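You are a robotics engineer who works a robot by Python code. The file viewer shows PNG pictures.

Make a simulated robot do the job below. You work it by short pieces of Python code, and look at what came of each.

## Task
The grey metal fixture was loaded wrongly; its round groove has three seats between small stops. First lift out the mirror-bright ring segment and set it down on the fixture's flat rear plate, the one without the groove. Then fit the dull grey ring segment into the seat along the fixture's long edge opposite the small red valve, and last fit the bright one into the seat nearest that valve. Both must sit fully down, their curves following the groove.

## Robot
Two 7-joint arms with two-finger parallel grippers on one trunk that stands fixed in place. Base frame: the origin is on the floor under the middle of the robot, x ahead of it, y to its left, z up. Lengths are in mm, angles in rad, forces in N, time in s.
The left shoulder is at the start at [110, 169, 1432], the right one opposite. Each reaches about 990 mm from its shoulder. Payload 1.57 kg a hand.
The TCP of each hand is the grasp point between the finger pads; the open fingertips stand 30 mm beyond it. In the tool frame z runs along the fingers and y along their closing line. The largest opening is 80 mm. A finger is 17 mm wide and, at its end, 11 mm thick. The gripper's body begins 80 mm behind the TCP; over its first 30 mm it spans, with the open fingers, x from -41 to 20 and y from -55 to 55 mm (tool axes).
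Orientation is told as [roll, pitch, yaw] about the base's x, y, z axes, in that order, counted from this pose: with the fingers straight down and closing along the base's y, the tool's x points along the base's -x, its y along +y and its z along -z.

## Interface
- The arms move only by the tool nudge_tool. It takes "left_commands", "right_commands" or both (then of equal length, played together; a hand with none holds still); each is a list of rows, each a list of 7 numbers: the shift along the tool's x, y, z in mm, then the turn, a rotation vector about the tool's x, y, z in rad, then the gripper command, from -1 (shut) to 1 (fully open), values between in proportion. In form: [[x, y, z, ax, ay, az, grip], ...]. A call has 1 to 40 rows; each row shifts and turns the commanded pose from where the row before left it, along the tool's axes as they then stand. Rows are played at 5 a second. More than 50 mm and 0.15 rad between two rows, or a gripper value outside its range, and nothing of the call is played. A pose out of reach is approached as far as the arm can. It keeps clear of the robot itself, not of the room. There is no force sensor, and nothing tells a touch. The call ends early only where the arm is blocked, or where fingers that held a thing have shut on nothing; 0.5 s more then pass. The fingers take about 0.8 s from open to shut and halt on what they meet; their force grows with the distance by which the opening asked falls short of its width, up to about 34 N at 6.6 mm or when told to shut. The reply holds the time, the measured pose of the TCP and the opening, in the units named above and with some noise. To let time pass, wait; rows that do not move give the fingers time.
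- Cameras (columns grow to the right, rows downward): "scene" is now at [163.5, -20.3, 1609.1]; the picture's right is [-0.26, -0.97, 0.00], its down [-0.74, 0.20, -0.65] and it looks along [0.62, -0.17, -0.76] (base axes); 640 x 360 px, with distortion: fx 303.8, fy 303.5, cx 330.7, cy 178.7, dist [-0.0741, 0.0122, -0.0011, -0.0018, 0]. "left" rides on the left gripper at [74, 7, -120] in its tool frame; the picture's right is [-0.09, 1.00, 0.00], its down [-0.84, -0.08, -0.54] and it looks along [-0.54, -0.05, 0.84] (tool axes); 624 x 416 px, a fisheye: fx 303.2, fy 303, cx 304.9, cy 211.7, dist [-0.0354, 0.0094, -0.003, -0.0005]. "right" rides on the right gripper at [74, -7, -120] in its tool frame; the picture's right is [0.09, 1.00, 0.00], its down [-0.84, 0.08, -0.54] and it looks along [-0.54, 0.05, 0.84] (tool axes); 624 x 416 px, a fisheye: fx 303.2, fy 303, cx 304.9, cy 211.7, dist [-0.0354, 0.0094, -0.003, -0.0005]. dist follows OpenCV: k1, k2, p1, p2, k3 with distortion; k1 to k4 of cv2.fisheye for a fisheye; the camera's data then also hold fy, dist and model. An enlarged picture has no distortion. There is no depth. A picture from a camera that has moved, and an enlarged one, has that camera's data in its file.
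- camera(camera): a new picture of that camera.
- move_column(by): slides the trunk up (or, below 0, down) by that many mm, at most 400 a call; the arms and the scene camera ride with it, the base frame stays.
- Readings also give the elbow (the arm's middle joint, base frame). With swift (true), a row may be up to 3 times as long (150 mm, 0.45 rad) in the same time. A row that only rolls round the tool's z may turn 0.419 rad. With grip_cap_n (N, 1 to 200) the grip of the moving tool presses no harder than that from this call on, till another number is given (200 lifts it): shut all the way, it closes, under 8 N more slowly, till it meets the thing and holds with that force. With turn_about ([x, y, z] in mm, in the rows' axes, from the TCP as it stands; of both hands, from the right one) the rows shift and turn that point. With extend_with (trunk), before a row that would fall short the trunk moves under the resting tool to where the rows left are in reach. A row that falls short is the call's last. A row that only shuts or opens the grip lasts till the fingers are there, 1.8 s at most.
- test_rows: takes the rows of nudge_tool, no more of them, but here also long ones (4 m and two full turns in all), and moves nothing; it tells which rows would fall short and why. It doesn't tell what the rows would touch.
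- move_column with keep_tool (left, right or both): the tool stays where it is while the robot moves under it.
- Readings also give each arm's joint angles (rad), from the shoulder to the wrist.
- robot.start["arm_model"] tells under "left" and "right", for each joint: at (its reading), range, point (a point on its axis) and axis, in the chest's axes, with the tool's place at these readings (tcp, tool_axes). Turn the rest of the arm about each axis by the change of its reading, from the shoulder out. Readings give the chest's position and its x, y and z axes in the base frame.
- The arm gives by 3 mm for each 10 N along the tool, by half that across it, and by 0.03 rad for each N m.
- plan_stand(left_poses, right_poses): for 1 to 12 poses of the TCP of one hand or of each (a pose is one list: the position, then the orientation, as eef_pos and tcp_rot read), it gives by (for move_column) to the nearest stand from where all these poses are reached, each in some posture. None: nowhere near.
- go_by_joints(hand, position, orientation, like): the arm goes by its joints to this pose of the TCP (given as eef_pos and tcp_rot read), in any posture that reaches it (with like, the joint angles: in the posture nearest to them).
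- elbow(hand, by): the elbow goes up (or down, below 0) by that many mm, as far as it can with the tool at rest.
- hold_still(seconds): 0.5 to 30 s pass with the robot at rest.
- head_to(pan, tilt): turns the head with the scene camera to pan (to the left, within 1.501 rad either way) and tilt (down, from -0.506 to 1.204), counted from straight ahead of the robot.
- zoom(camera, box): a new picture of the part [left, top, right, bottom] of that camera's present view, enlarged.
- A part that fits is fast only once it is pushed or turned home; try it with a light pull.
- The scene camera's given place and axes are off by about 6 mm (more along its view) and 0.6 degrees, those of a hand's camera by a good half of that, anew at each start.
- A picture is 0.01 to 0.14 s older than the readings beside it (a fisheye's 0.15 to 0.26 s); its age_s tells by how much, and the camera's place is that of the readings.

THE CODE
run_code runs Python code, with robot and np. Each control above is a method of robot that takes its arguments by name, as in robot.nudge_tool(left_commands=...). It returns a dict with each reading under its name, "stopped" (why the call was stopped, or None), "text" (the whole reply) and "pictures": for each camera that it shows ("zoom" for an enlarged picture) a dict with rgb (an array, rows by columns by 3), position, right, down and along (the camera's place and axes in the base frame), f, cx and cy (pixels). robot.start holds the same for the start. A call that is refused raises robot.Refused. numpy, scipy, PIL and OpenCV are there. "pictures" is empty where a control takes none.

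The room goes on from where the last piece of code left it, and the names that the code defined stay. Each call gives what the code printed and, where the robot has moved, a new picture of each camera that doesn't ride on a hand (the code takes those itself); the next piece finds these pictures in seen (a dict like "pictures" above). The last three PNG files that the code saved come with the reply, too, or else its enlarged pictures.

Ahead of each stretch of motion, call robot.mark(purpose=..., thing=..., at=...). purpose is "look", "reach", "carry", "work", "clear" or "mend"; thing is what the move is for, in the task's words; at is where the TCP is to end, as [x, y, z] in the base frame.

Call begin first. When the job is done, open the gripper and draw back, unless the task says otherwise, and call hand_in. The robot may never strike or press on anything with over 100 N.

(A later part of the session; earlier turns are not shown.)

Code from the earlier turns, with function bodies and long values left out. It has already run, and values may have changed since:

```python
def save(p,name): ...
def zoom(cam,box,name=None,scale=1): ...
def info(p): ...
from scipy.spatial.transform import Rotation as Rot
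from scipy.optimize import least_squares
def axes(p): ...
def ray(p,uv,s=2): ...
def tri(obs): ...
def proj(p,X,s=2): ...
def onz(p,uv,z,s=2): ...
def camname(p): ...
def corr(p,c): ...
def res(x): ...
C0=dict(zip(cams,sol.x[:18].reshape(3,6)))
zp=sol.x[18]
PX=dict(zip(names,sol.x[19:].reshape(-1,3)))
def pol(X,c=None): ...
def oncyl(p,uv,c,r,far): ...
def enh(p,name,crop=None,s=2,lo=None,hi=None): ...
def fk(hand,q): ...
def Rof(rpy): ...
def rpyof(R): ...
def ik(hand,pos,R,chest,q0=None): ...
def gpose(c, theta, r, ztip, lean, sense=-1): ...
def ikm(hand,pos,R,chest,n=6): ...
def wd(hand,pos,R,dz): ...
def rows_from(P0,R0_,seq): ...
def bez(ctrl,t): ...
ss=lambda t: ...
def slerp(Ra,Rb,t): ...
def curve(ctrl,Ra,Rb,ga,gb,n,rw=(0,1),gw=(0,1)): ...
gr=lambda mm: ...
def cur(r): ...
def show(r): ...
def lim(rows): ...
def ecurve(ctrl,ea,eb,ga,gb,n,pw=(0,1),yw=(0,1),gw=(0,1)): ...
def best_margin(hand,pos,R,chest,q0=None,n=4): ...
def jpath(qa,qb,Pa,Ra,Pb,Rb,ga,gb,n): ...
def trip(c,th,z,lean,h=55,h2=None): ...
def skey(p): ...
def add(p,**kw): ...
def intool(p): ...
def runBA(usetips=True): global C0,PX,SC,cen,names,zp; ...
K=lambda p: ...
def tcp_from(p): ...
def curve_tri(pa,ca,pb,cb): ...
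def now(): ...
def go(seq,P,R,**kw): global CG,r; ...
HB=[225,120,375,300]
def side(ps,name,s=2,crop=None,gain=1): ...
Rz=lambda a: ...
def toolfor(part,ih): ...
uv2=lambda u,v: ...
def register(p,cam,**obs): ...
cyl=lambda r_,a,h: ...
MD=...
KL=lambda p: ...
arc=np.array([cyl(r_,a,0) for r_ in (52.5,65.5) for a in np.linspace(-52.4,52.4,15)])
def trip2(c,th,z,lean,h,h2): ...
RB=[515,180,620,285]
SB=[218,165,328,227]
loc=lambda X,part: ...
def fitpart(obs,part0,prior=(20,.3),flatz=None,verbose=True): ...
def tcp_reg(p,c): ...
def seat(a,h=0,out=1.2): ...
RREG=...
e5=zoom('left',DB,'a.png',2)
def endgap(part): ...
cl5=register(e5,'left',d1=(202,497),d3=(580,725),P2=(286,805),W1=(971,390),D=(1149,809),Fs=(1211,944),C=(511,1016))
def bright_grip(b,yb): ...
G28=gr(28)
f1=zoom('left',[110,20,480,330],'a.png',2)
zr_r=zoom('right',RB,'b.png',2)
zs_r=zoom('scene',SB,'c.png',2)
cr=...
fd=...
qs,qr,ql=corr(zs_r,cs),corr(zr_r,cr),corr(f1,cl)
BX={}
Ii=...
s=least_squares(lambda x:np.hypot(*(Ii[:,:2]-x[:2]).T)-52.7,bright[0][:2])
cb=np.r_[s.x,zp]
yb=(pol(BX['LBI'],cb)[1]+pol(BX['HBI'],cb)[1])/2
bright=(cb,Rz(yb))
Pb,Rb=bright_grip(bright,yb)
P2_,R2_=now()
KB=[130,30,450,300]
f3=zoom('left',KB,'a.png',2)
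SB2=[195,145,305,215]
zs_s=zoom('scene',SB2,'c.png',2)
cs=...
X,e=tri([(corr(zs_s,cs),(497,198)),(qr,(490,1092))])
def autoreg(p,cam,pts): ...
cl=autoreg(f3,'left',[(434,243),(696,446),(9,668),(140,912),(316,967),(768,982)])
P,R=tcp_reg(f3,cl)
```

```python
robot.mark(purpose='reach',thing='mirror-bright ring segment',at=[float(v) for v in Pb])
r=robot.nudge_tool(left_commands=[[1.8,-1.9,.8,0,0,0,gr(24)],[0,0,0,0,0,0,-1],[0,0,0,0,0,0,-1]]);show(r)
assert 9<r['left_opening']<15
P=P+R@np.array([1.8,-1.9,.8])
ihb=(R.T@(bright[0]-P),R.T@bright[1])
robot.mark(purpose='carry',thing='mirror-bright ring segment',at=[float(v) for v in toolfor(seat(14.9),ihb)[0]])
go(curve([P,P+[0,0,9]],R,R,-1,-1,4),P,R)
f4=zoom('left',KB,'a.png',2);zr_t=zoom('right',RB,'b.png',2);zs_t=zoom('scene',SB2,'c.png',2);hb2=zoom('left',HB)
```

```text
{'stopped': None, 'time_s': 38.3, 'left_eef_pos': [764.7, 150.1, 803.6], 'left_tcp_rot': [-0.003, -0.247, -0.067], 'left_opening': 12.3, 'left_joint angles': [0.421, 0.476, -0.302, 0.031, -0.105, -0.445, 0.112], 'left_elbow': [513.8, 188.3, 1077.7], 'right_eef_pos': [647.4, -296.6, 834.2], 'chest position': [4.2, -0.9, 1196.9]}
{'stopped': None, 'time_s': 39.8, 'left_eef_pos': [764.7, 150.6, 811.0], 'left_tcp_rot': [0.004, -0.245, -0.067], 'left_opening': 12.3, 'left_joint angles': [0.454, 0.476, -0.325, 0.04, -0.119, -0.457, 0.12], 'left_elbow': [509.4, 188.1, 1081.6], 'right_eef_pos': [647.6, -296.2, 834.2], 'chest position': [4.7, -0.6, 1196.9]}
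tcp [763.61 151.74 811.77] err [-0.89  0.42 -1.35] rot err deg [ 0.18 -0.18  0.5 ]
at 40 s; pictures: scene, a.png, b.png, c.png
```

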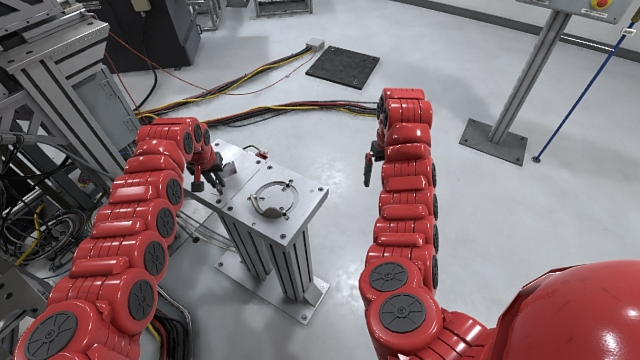

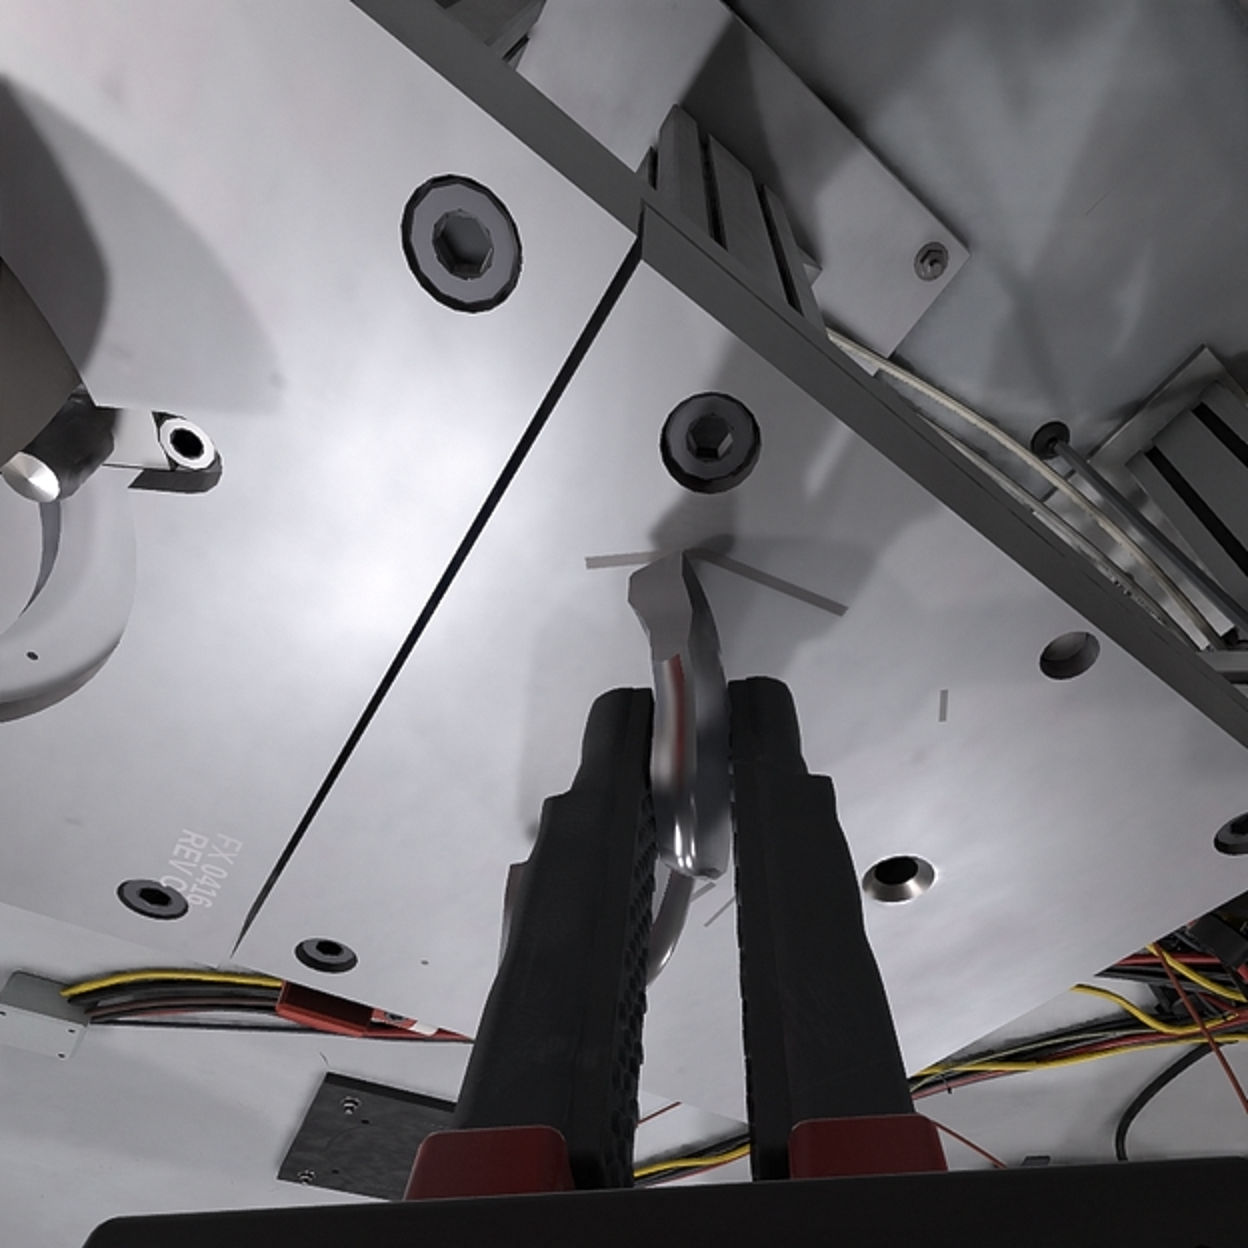

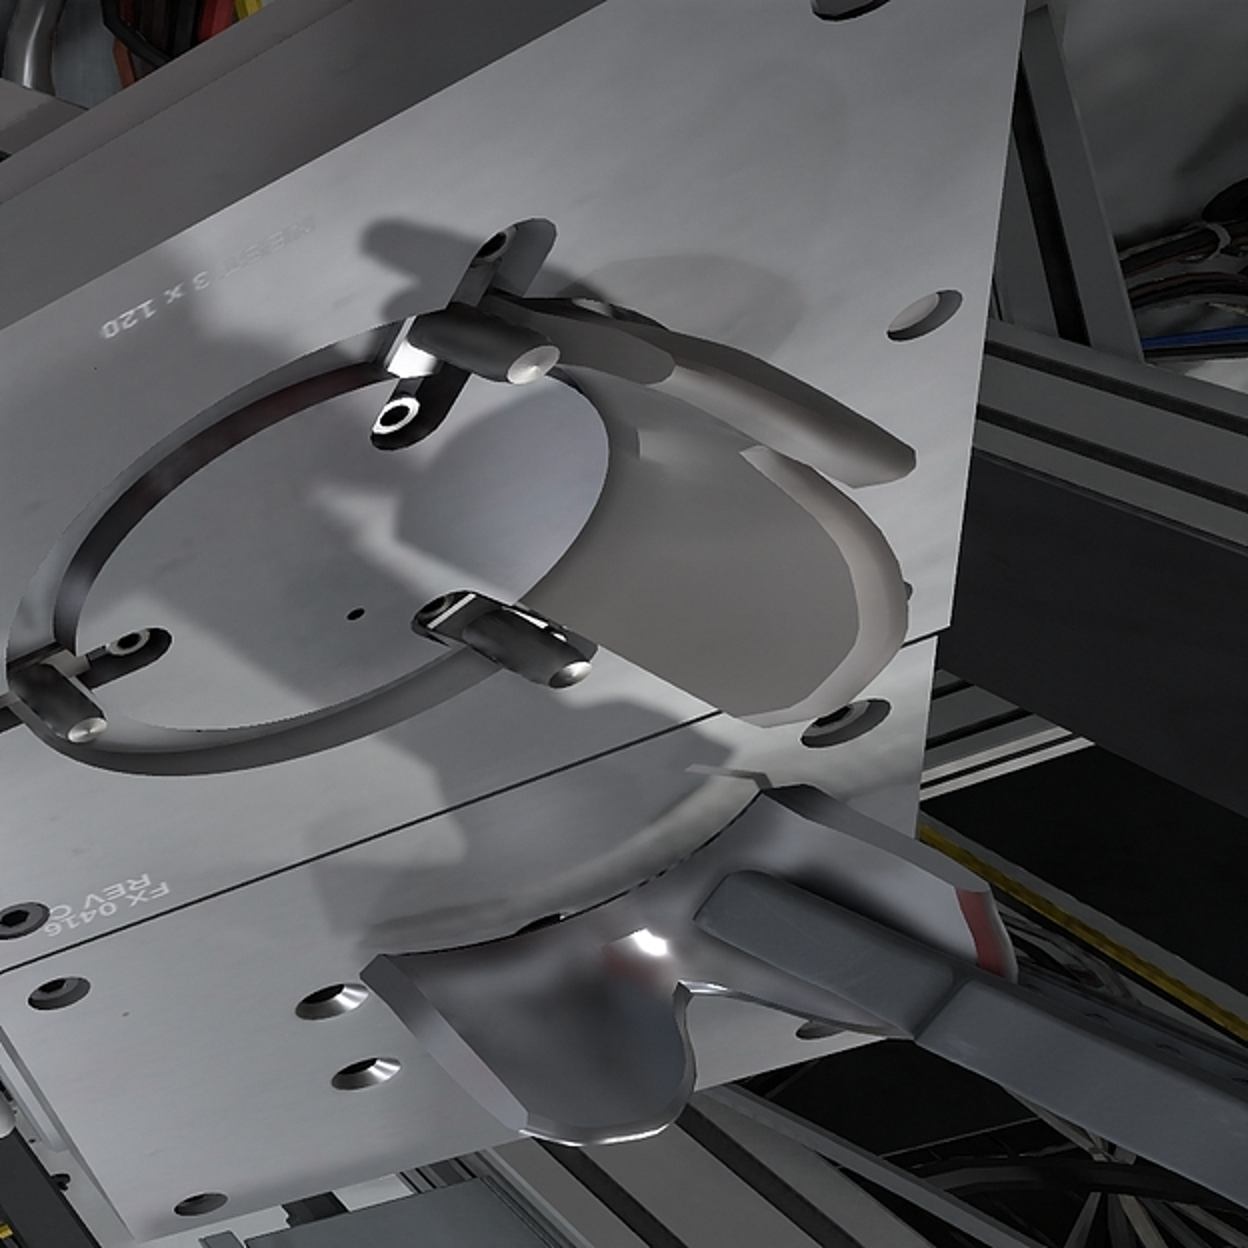

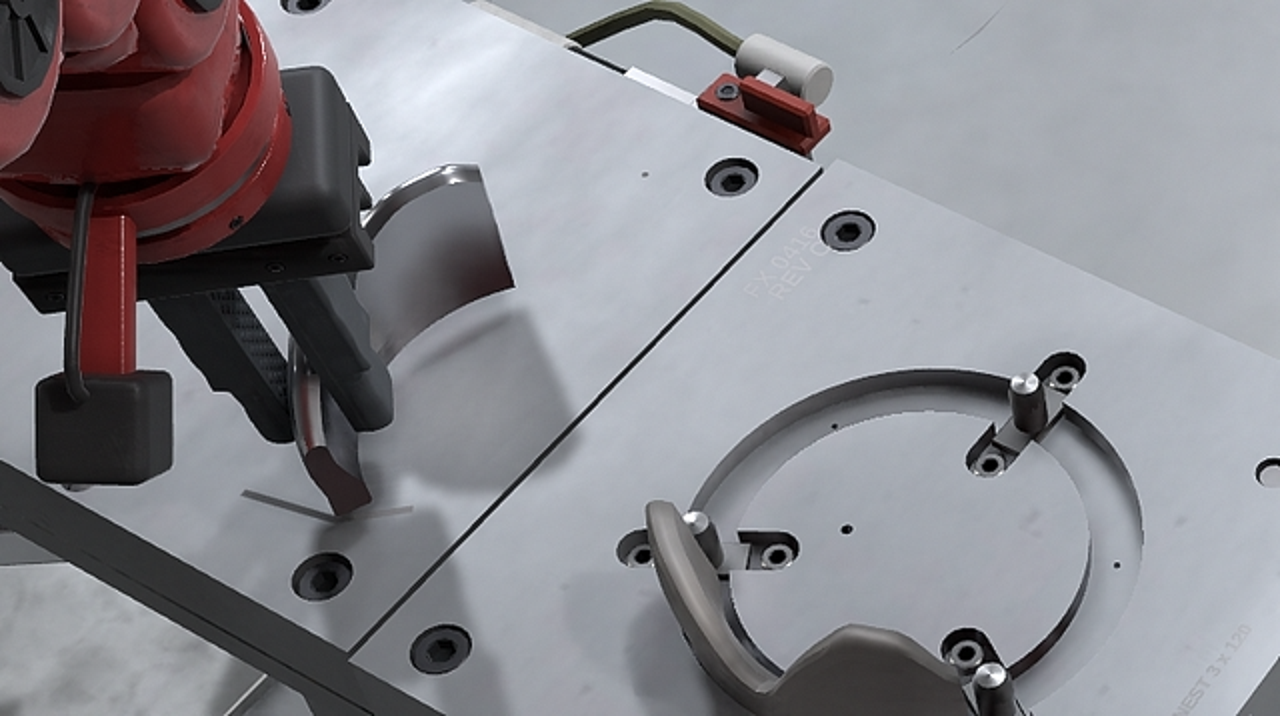

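```python
cl=autoreg(f4,'left',[(462,243),(711,442),(32,655),(153,899),(326,955),(898,879),(31,477)])
cr=register(zr_t,'right',**RREG)
cs=register(zs_t,'scene',E=(731,177),C=(848,230),Fs=(322,577),D=(441,649),P2=(1023,384),d2=(835,427),d3=(847,529),d1=(1117,565),P1=(990,676))
OB=dict(LBO=(683,550),LBI=(631,574),LTI=(652,661),HBI=(510,865))
fp=fitpart([(corr(f4,cl),OB),(corr(zr_t,cr),dict(LBO=(807,784),LBI=(762,791),HBI=(383,954),HBO=(360,973),HT=(521,1131),LTI=(958,892),inner=[(490,940),(600,907),(690,855)])),
(corr(zs_t,cs),dict(LBO=(338,517),LBI=(373,502),HBI=(515,286),HT=(478,166),LTI=(325,447)))],(bright[0]+[0,0,8],bright[1]))
P,R=tcp_reg(f4,cl);print(P)
ihb=(R.T@(fp[0]-P),R.T@fp[1])
def partpath(ctrl,Ra,Rb,n,ih,rw):
    return [(*toolfor((p_,r_),ih),-1) for p_,r_,g in curve(ctrl,Ra,Rb,-1,-1,n,rw=rw)]
end=seat(14.9,7.8+7,3.5)
seq=partpath([fp[0],fp[0]+[-15,-35,4],end[0]+cyl(32,15,4),end[0]],fp[1],end[1],16,ihb,(0,.8))
dp=fd[0]+arc@fd[1].T
for Pn,Rn,g in seq:
    pts=Pn+(ihb[0]+arc@ihb[1].T)@Rn.T
    print(Pn,'pin',min(np.linalg.norm(pts[:,:2]-PX[k][:2],axis=1).min() for k in ['P1','P2','P3']).round(1),'dull',np.linalg.norm(pts[:,None,:2]-dp[None,:,:2],axis=2).min().round(0),'low',(pts[:,2].min()-zp).round(1))
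Pf,Rf=toolfor(seat(14.9),ihb);print(Pf,np.degrees(rpyof(Rf)))
print(lim(rows_from(P,R,seq)),robot.test_rows(left_commands=rows_from(P,R,seq+[(Pf-[0,0,2],Rf,-1),(Pf+[0,0,60],Rf,-1)]))['text'])
print('finger corners over plate when seated',[round(float((Pf+Rf@np.array([x,y,30]))[2]-zp),1) for x in(-8.5,8.5) for y in (-24,-6,6,24)])
```

```text
['D', 'Fs', 'd2', 'C', 'E', 'h3', 'P3']
reg left [-0.61  0.02  1.62] [ 0.21 -0.04 -0.06] rms 0.8083038923826223
reg right [-0.31  0.13  0.43] [0.11 0.01 0.04] rms 1.1969752830080818
reg scene [ 0.05 -0.3  -0.04] [-0.02  0.01  0.  ] rms 0.6584501799551755
res mm [0.08 0.18 0.36 0.62 0.25 0.2  0.15 0.36 0.53 0.83 0.46 0.49 0.41 0.42 0.96] [-0.23  1.69  0.27]
 centre [765.1   94.47 766.38] rpy [ 0.21 -1.28 57.97]
 foot pts polar [array([155.75,  72.09,   7.73]), array([173.75,  55.4 ,   8.07]), array([160.28,  38.43,   7.4 ])]
[764.34 150.95 810.3 ]
[764.57 149.77 810.42] pin 92.5 dull 87.0 low 7.5
[765.21 146.37 810.73] pin 90.0 dull 84.0 low 7.8
[766.14 140.93 811.16] pin 86.1 dull 81.0 low 8.2
[767.21 133.63 811.62] pin 80.9 dull 76.0 low 8.7
[768.22 124.68 812.05] pin 74.6 dull 70.0 low 9.2
[768.94 114.37 812.38] pin 67.4 dull 64.0 low 9.6
[769.1  103.11 812.57] pin 59.6 dull 57.0 low 9.8
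[768.45  91.37 812.62] pin 51.6 dull 51.0 low 10.0
[766.79  79.74 812.49] pin 43.8 dull 45.0 low 9.9
[763.96  68.9  812.18] pin 36.4 dull 40.0 low 9.7
[759.96  59.54 811.72] pin 29.8 dull 35.0 low 9.3
[754.93  52.33 811.14] pin 23.8 dull 31.0 low 8.8
[749.19  47.74 810.51] pin 18.3 dull 26.0 low 8.2
[744.08  45.15 809.92] pin 14.1 dull 21.0 low 7.6
[740.62  43.89 809.5 ] pin 11.7 dull 18.0 low 7.2
[739.36  43.53 809.34] pin 10.9 dull 17.0 low 7.0
[737.14  42.94 794.54] [ -1.02 -13.44 -46.65]
(np.float64(11.757635454034178), np.float64(0.08792690442541154)) every row is in reach
finger corners over plate when seated [8.2, 7.8, 7.6, 7.3, 4.2, 3.9, 3.7, 3.4]
at 40 s; pictures: scene
```

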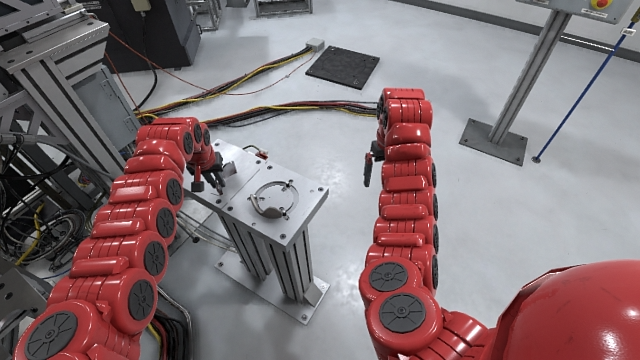

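```python
robot.mark(purpose='carry',thing='mirror-bright ring segment',at=[float(v) for v in Pf])
go(seq,P,R)
f5=zoom('left',KB);f5w=zoom('left',[60,20,460,330],'a.png',2);zr_u=zoom('right',[495,205,600,310],'b.png',2);zs_u=zoom('scene',SB,'c.png',2);hb3=zoom('left',HB)
```

```text
{'stopped': None, 'time_s': 43.4, 'left_eef_pos': [739.1, 45.6, 811.3], 'left_tcp_rot': [-0.012, -0.239, -0.822], 'left_opening': 12.3, 'left_joint angles': [0.045, 0.407, -0.119, 0.164, 0.072, -0.565, -0.634], 'left_elbow': [499.6, 125.5, 1046.5], 'right_eef_pos': [647.8, -297.7, 833.8], 'chest position': [4.7, -1.1, 1197.0]}
tcp [738.43  44.68 813.05] err [-0.93  1.15  3.71] rot err deg [ 0.07 -0.48 -0.35]
at 43 s; pictures: scene, a.png, b.png, c.png
```

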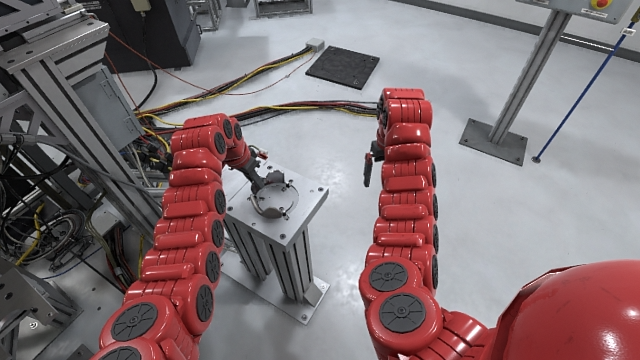

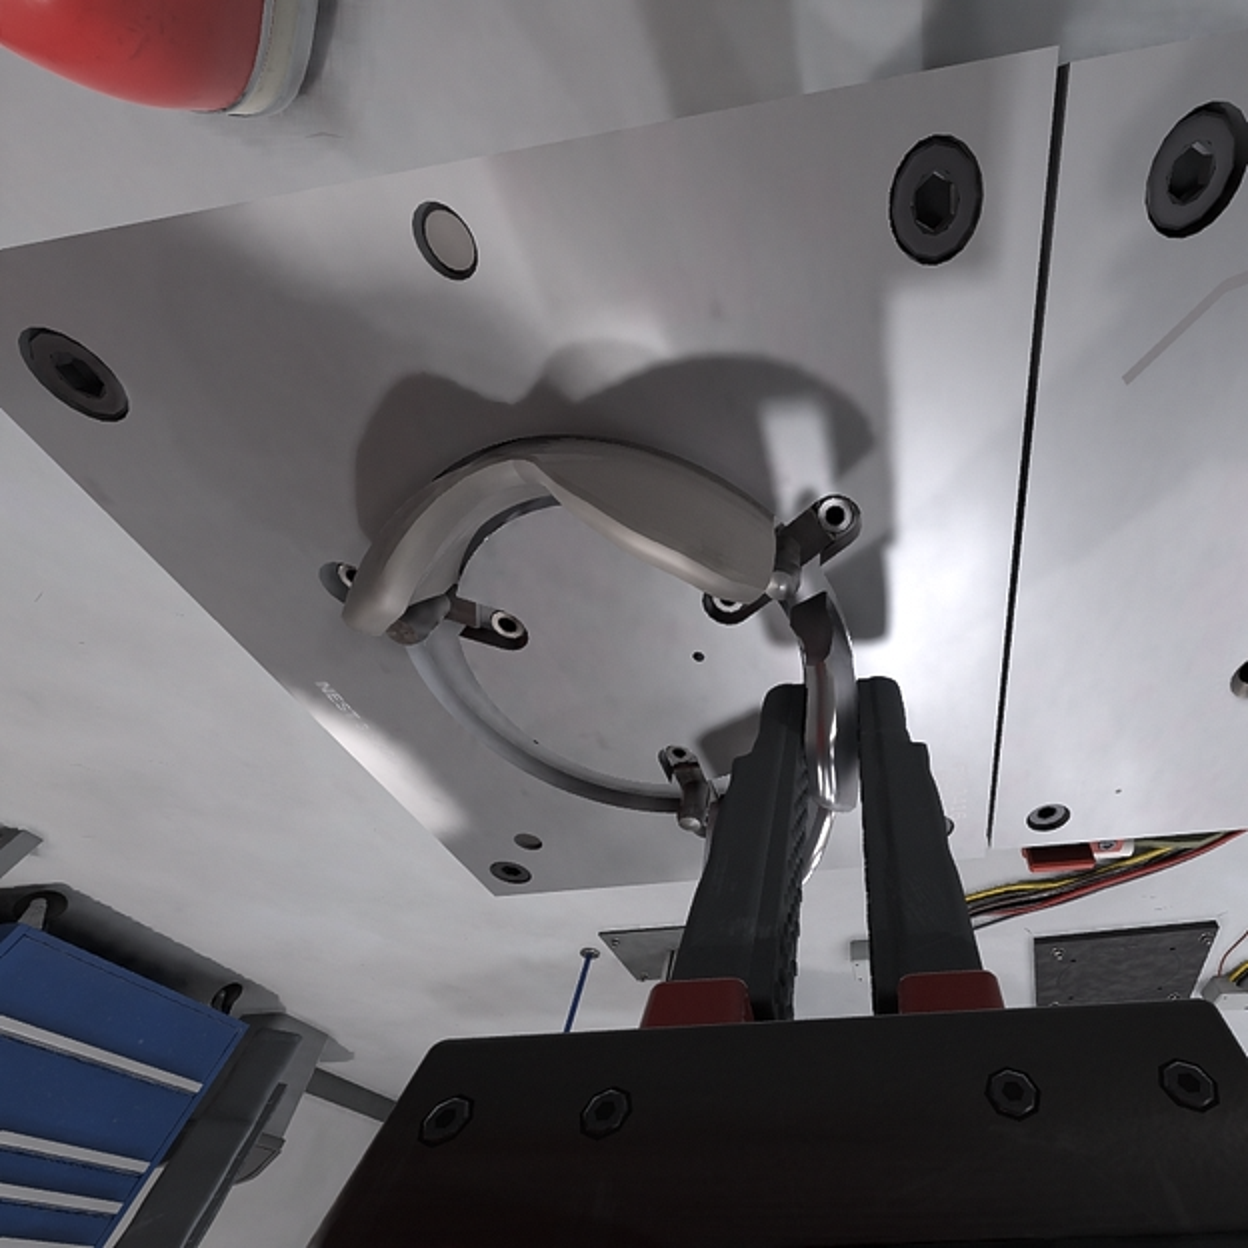

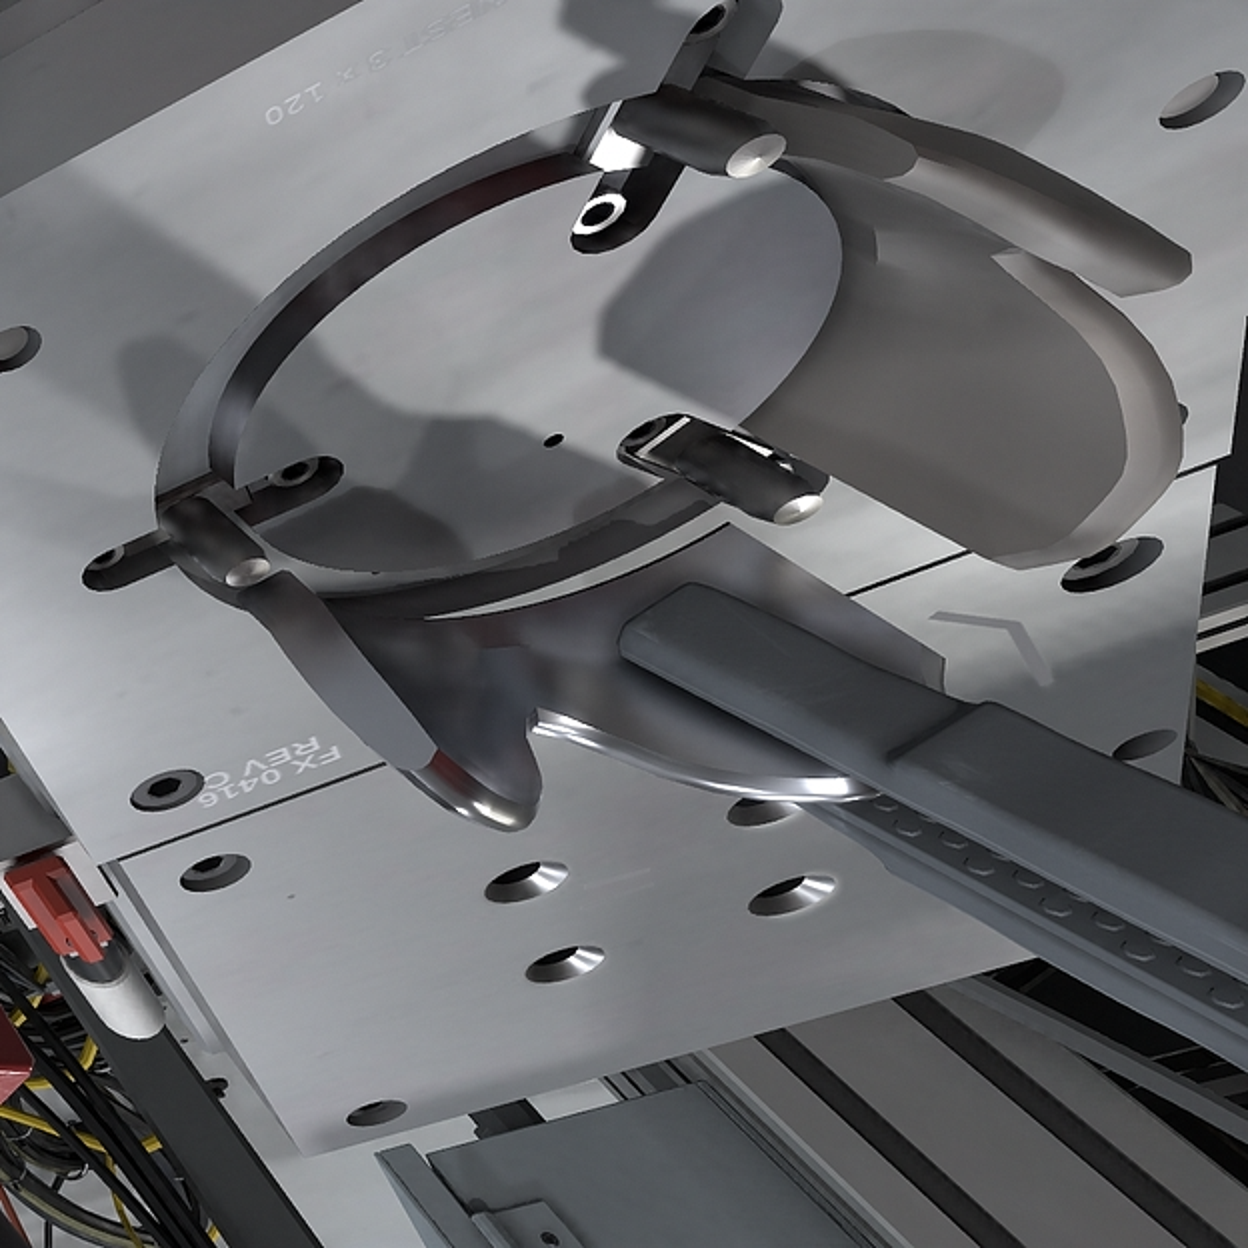

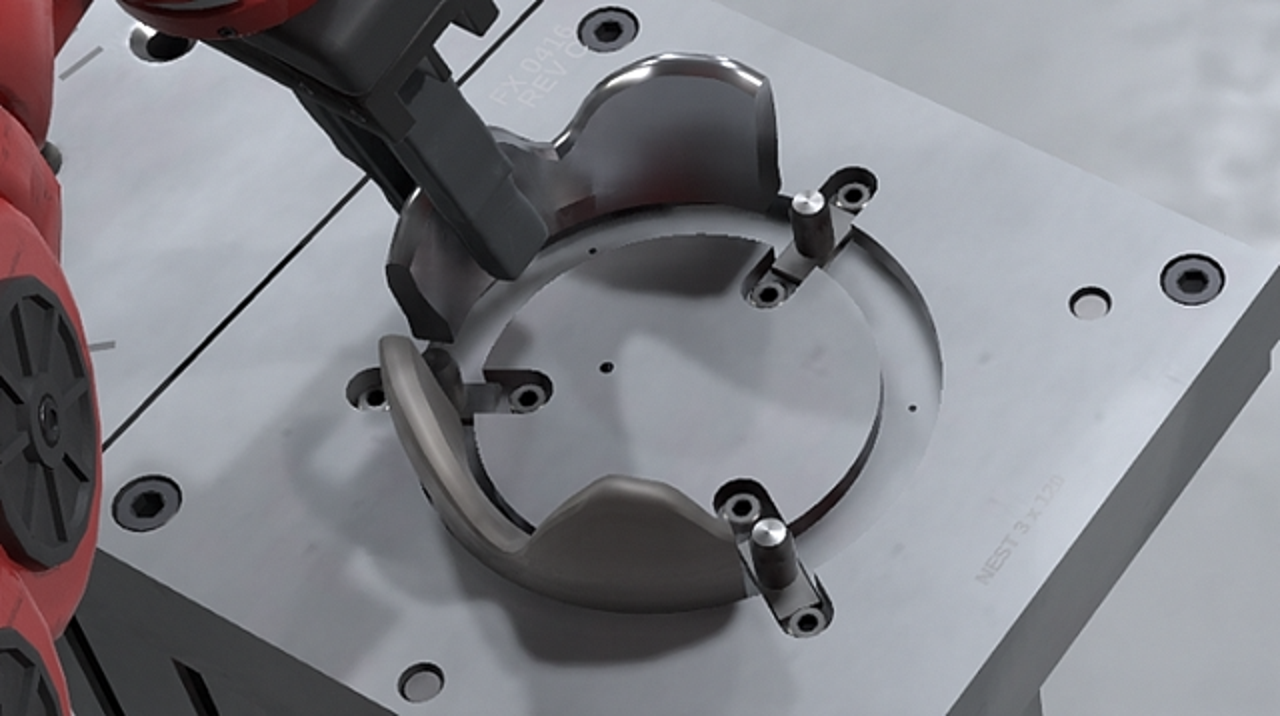

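```python
side([hb2,hb3],'a.png',crop=[150,0,950,1248],gain=1.4);enh(f5,'b.png',lo=0,hi=220)
cl=autoreg(f5w,'left',[(74,374),(446,240),(936,199),(1197,169),(698,657),(781,586),(691,823),(511,872),(528,842),(1048,817)])
RB3=[495,205,600,310];RP3=[(755,157),(247,572),(799,510),(554,440),(1201,99),(167,791),(215,872),(526,881),(565,964),(792,893),(376,1113)]
SP3=[(769,532),(808,202),(912,408),(606,367),(593,251),(421,682),(1090,303),(1192,279),(608,29),(146,502)]
cr=autoreg(zr_u,'right',RP3);cs=autoreg(zs_u,'scene',SP3)
fp=fitpart([(corr(f5,cl),OB),(corr(zr_u,cr),dict(LBI=(727,522),HBI=(285,569),HBO=(244,592),LTI=(945,660),HT=(408,776),inner=[(500,612),(600,584),(670,553)])),
(corr(zs_u,cs),dict(LBI=(452,342),HBI=(766,211),HBO=(779,192),inner=[(660,204),(570,237)]))],end)
P,R=tcp_reg(f5w,cl);print(P,'target',seat(14.9)[0],'by hand cam',P+R@ihb[0],np.degrees(Rot.from_matrix(R@ihb[1]).as_euler('xyz')),endgap(fp))
```

```text
['A', 'W1', 'D', 'Fs', 'd3', 'P3', 'P2', 'B', 'W2', 'E']
reg left [-0.77 -1.87  0.39] [ 0.12  0.09 -0.05] rms 0.7649735520401403
['P1', 'P2', 'P3', 'd3', 'W1', 'C', 'E', 'h2', 'h4', 'h3', 'G']
reg right [-0.9  -1.45  1.3 ] [ 0.03  0.04 -0.03] rms 1.043804395567672
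['P1', 'P2', 'd1', 'd3', 'd2', 'W1', 'W2', 'B', 'C', 'D']
reg scene [ 0.05  0.12 -0.02] [0.01 0.   0.  ] rms 0.4693751993084356
res mm [0.24 0.15 0.57 0.45 0.63 0.44 0.78 2.64 0.97 0.27 1.29 0.76] [ 0.72  0.33 -0.46 -0.34 -3.13]
 centre [698.04   3.35 768.6 ] rpy [ 0.18  0.51 14.49]
 foot pts polar [array([60.85, 67.13,  8.83]), array([59.51, 16.96,  8.49]), array([ 56.84, -35.01,   8.54])]
[737.26  45.3  811.2 ] target [698.24   0.76 751.8 ] by hand cam [698.49   3.42 768.05] [ 0.07 -0.45 14.65] [7.52 9.55 9.39]
at 43 s; pictures: a.png, b.png
```

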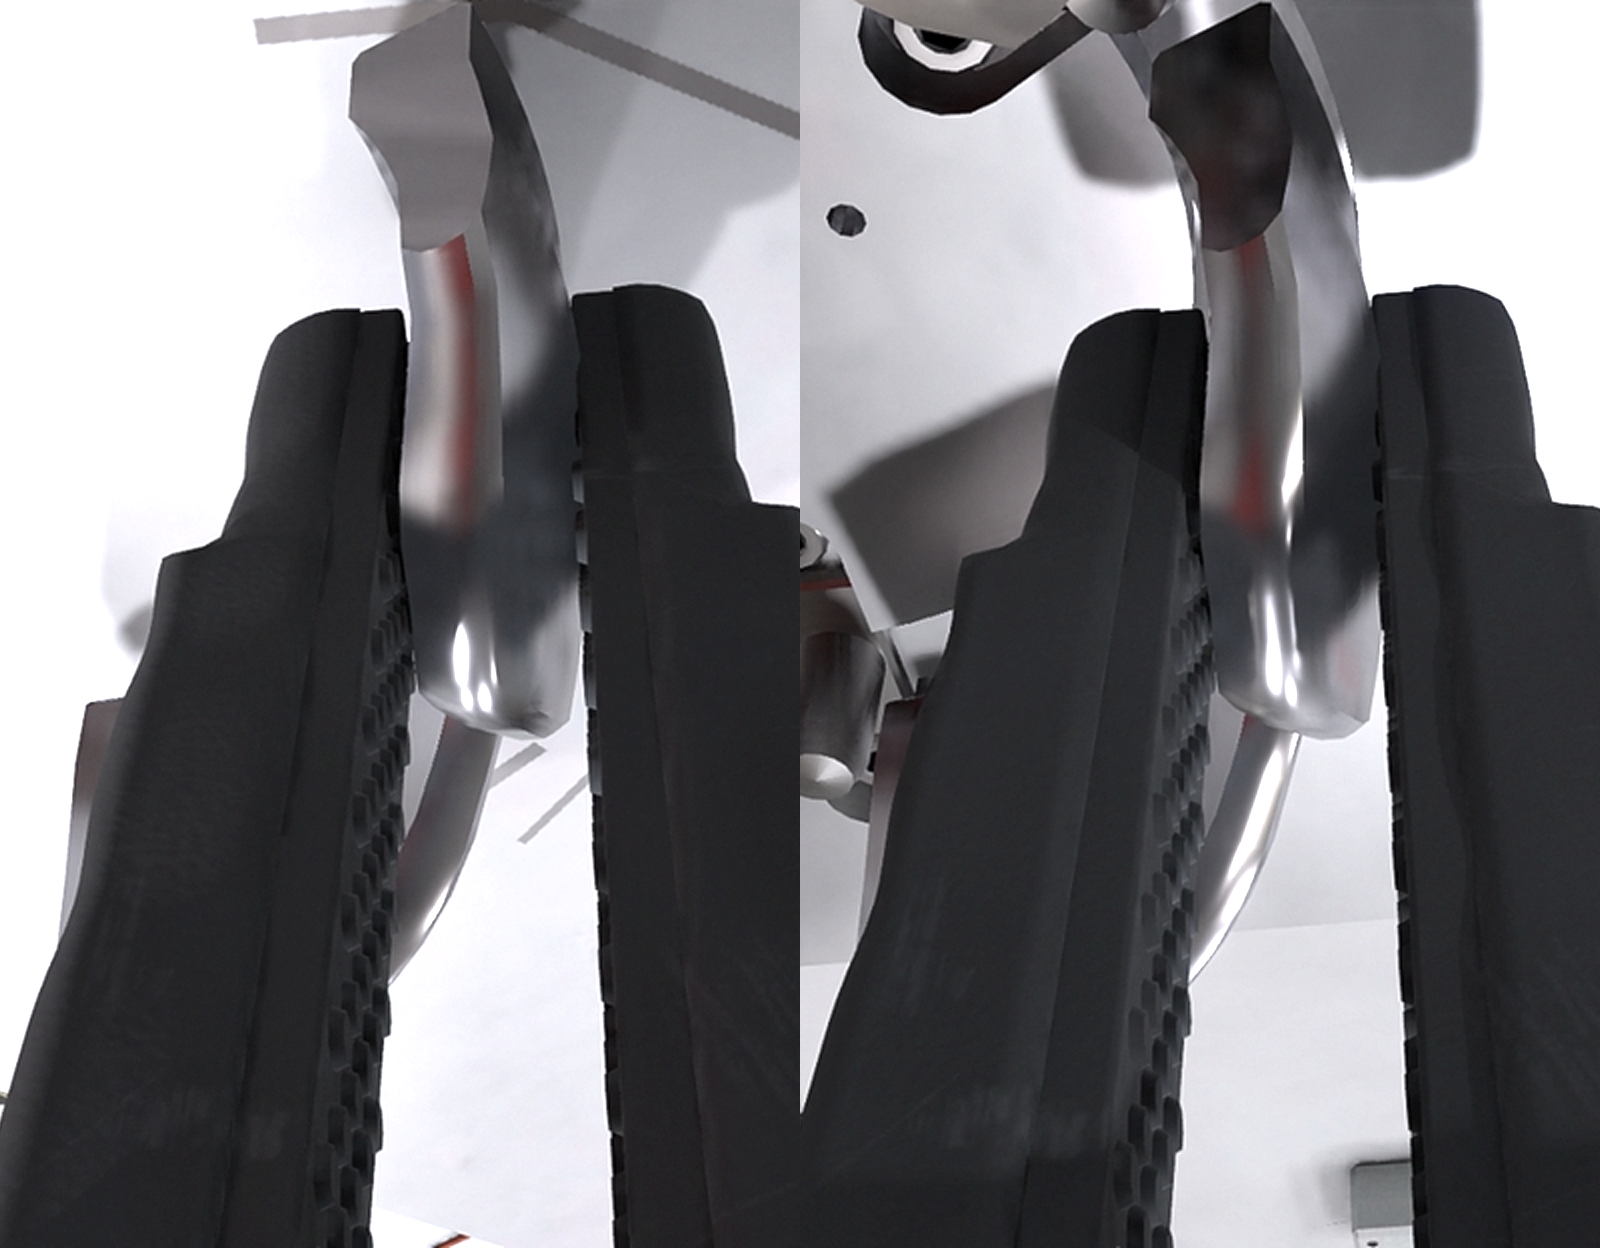

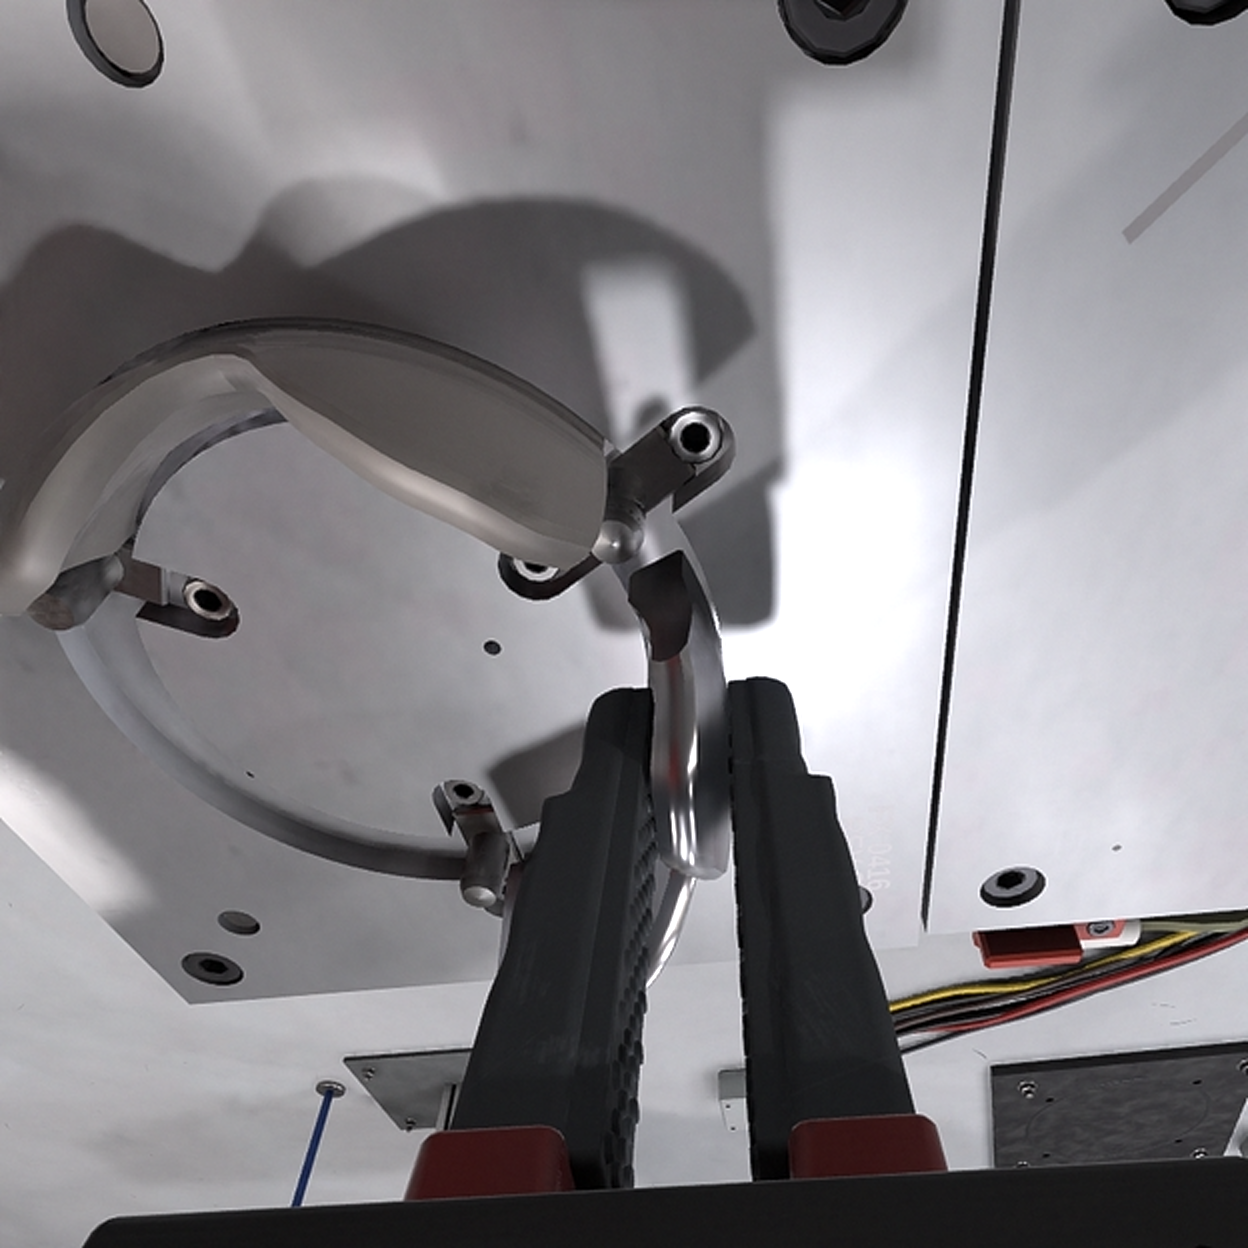

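```python
pe=((fp[0]+P+R@ihb[0])/2,slerp(fp[1],R@ihb[1],.5));ihb2=(R.T@(pe[0]-P),R.T@pe[1])
Pf,Rf=toolfor(seat(14.9,0,1.0),ihb2);print(Pf-P)
robot.mark(purpose='carry',thing='mirror-bright ring segment',at=[float(v) for v in Pf])
go(curve([P,Pf+[0,0,15],Pf+[0,0,13],Pf+[0,0,6.5]],R,Rf,-1,-1,5,rw=(0,.6)),P,R)
WB=[60,20,460,330]
f6=zoom('left',KB);f6w=zoom('left',WB,'a.png',2);zr_v=zoom('right',RB3,'b.png',2);zs_v=zoom('scene',SB,'c.png',2);hb4=zoom('left',HB)
```

```text
[ -0.51  -2.37 -16.57]
{'stopped': None, 'time_s': 45.0, 'left_eef_pos': [737.6, 42.8, 800.3], 'left_tcp_rot': [-0.009, -0.24, -0.821], 'left_opening': 12.3, 'left_joint angles': [0.042, 0.405, -0.12, 0.155, 0.07, -0.552, -0.634], 'left_elbow': [502.8, 127.4, 1037.8], 'right_eef_pos': [647.6, -297.8, 833.8], 'chest position': [4.7, -1.0, 1197.0]}
tcp [736.93  41.03 801.17] err [ 0.18 -1.9   0.04] rot err deg [-0.09 -0.08 -0.32]
at 45 s; pictures: scene, a.png, b.png, c.png
```

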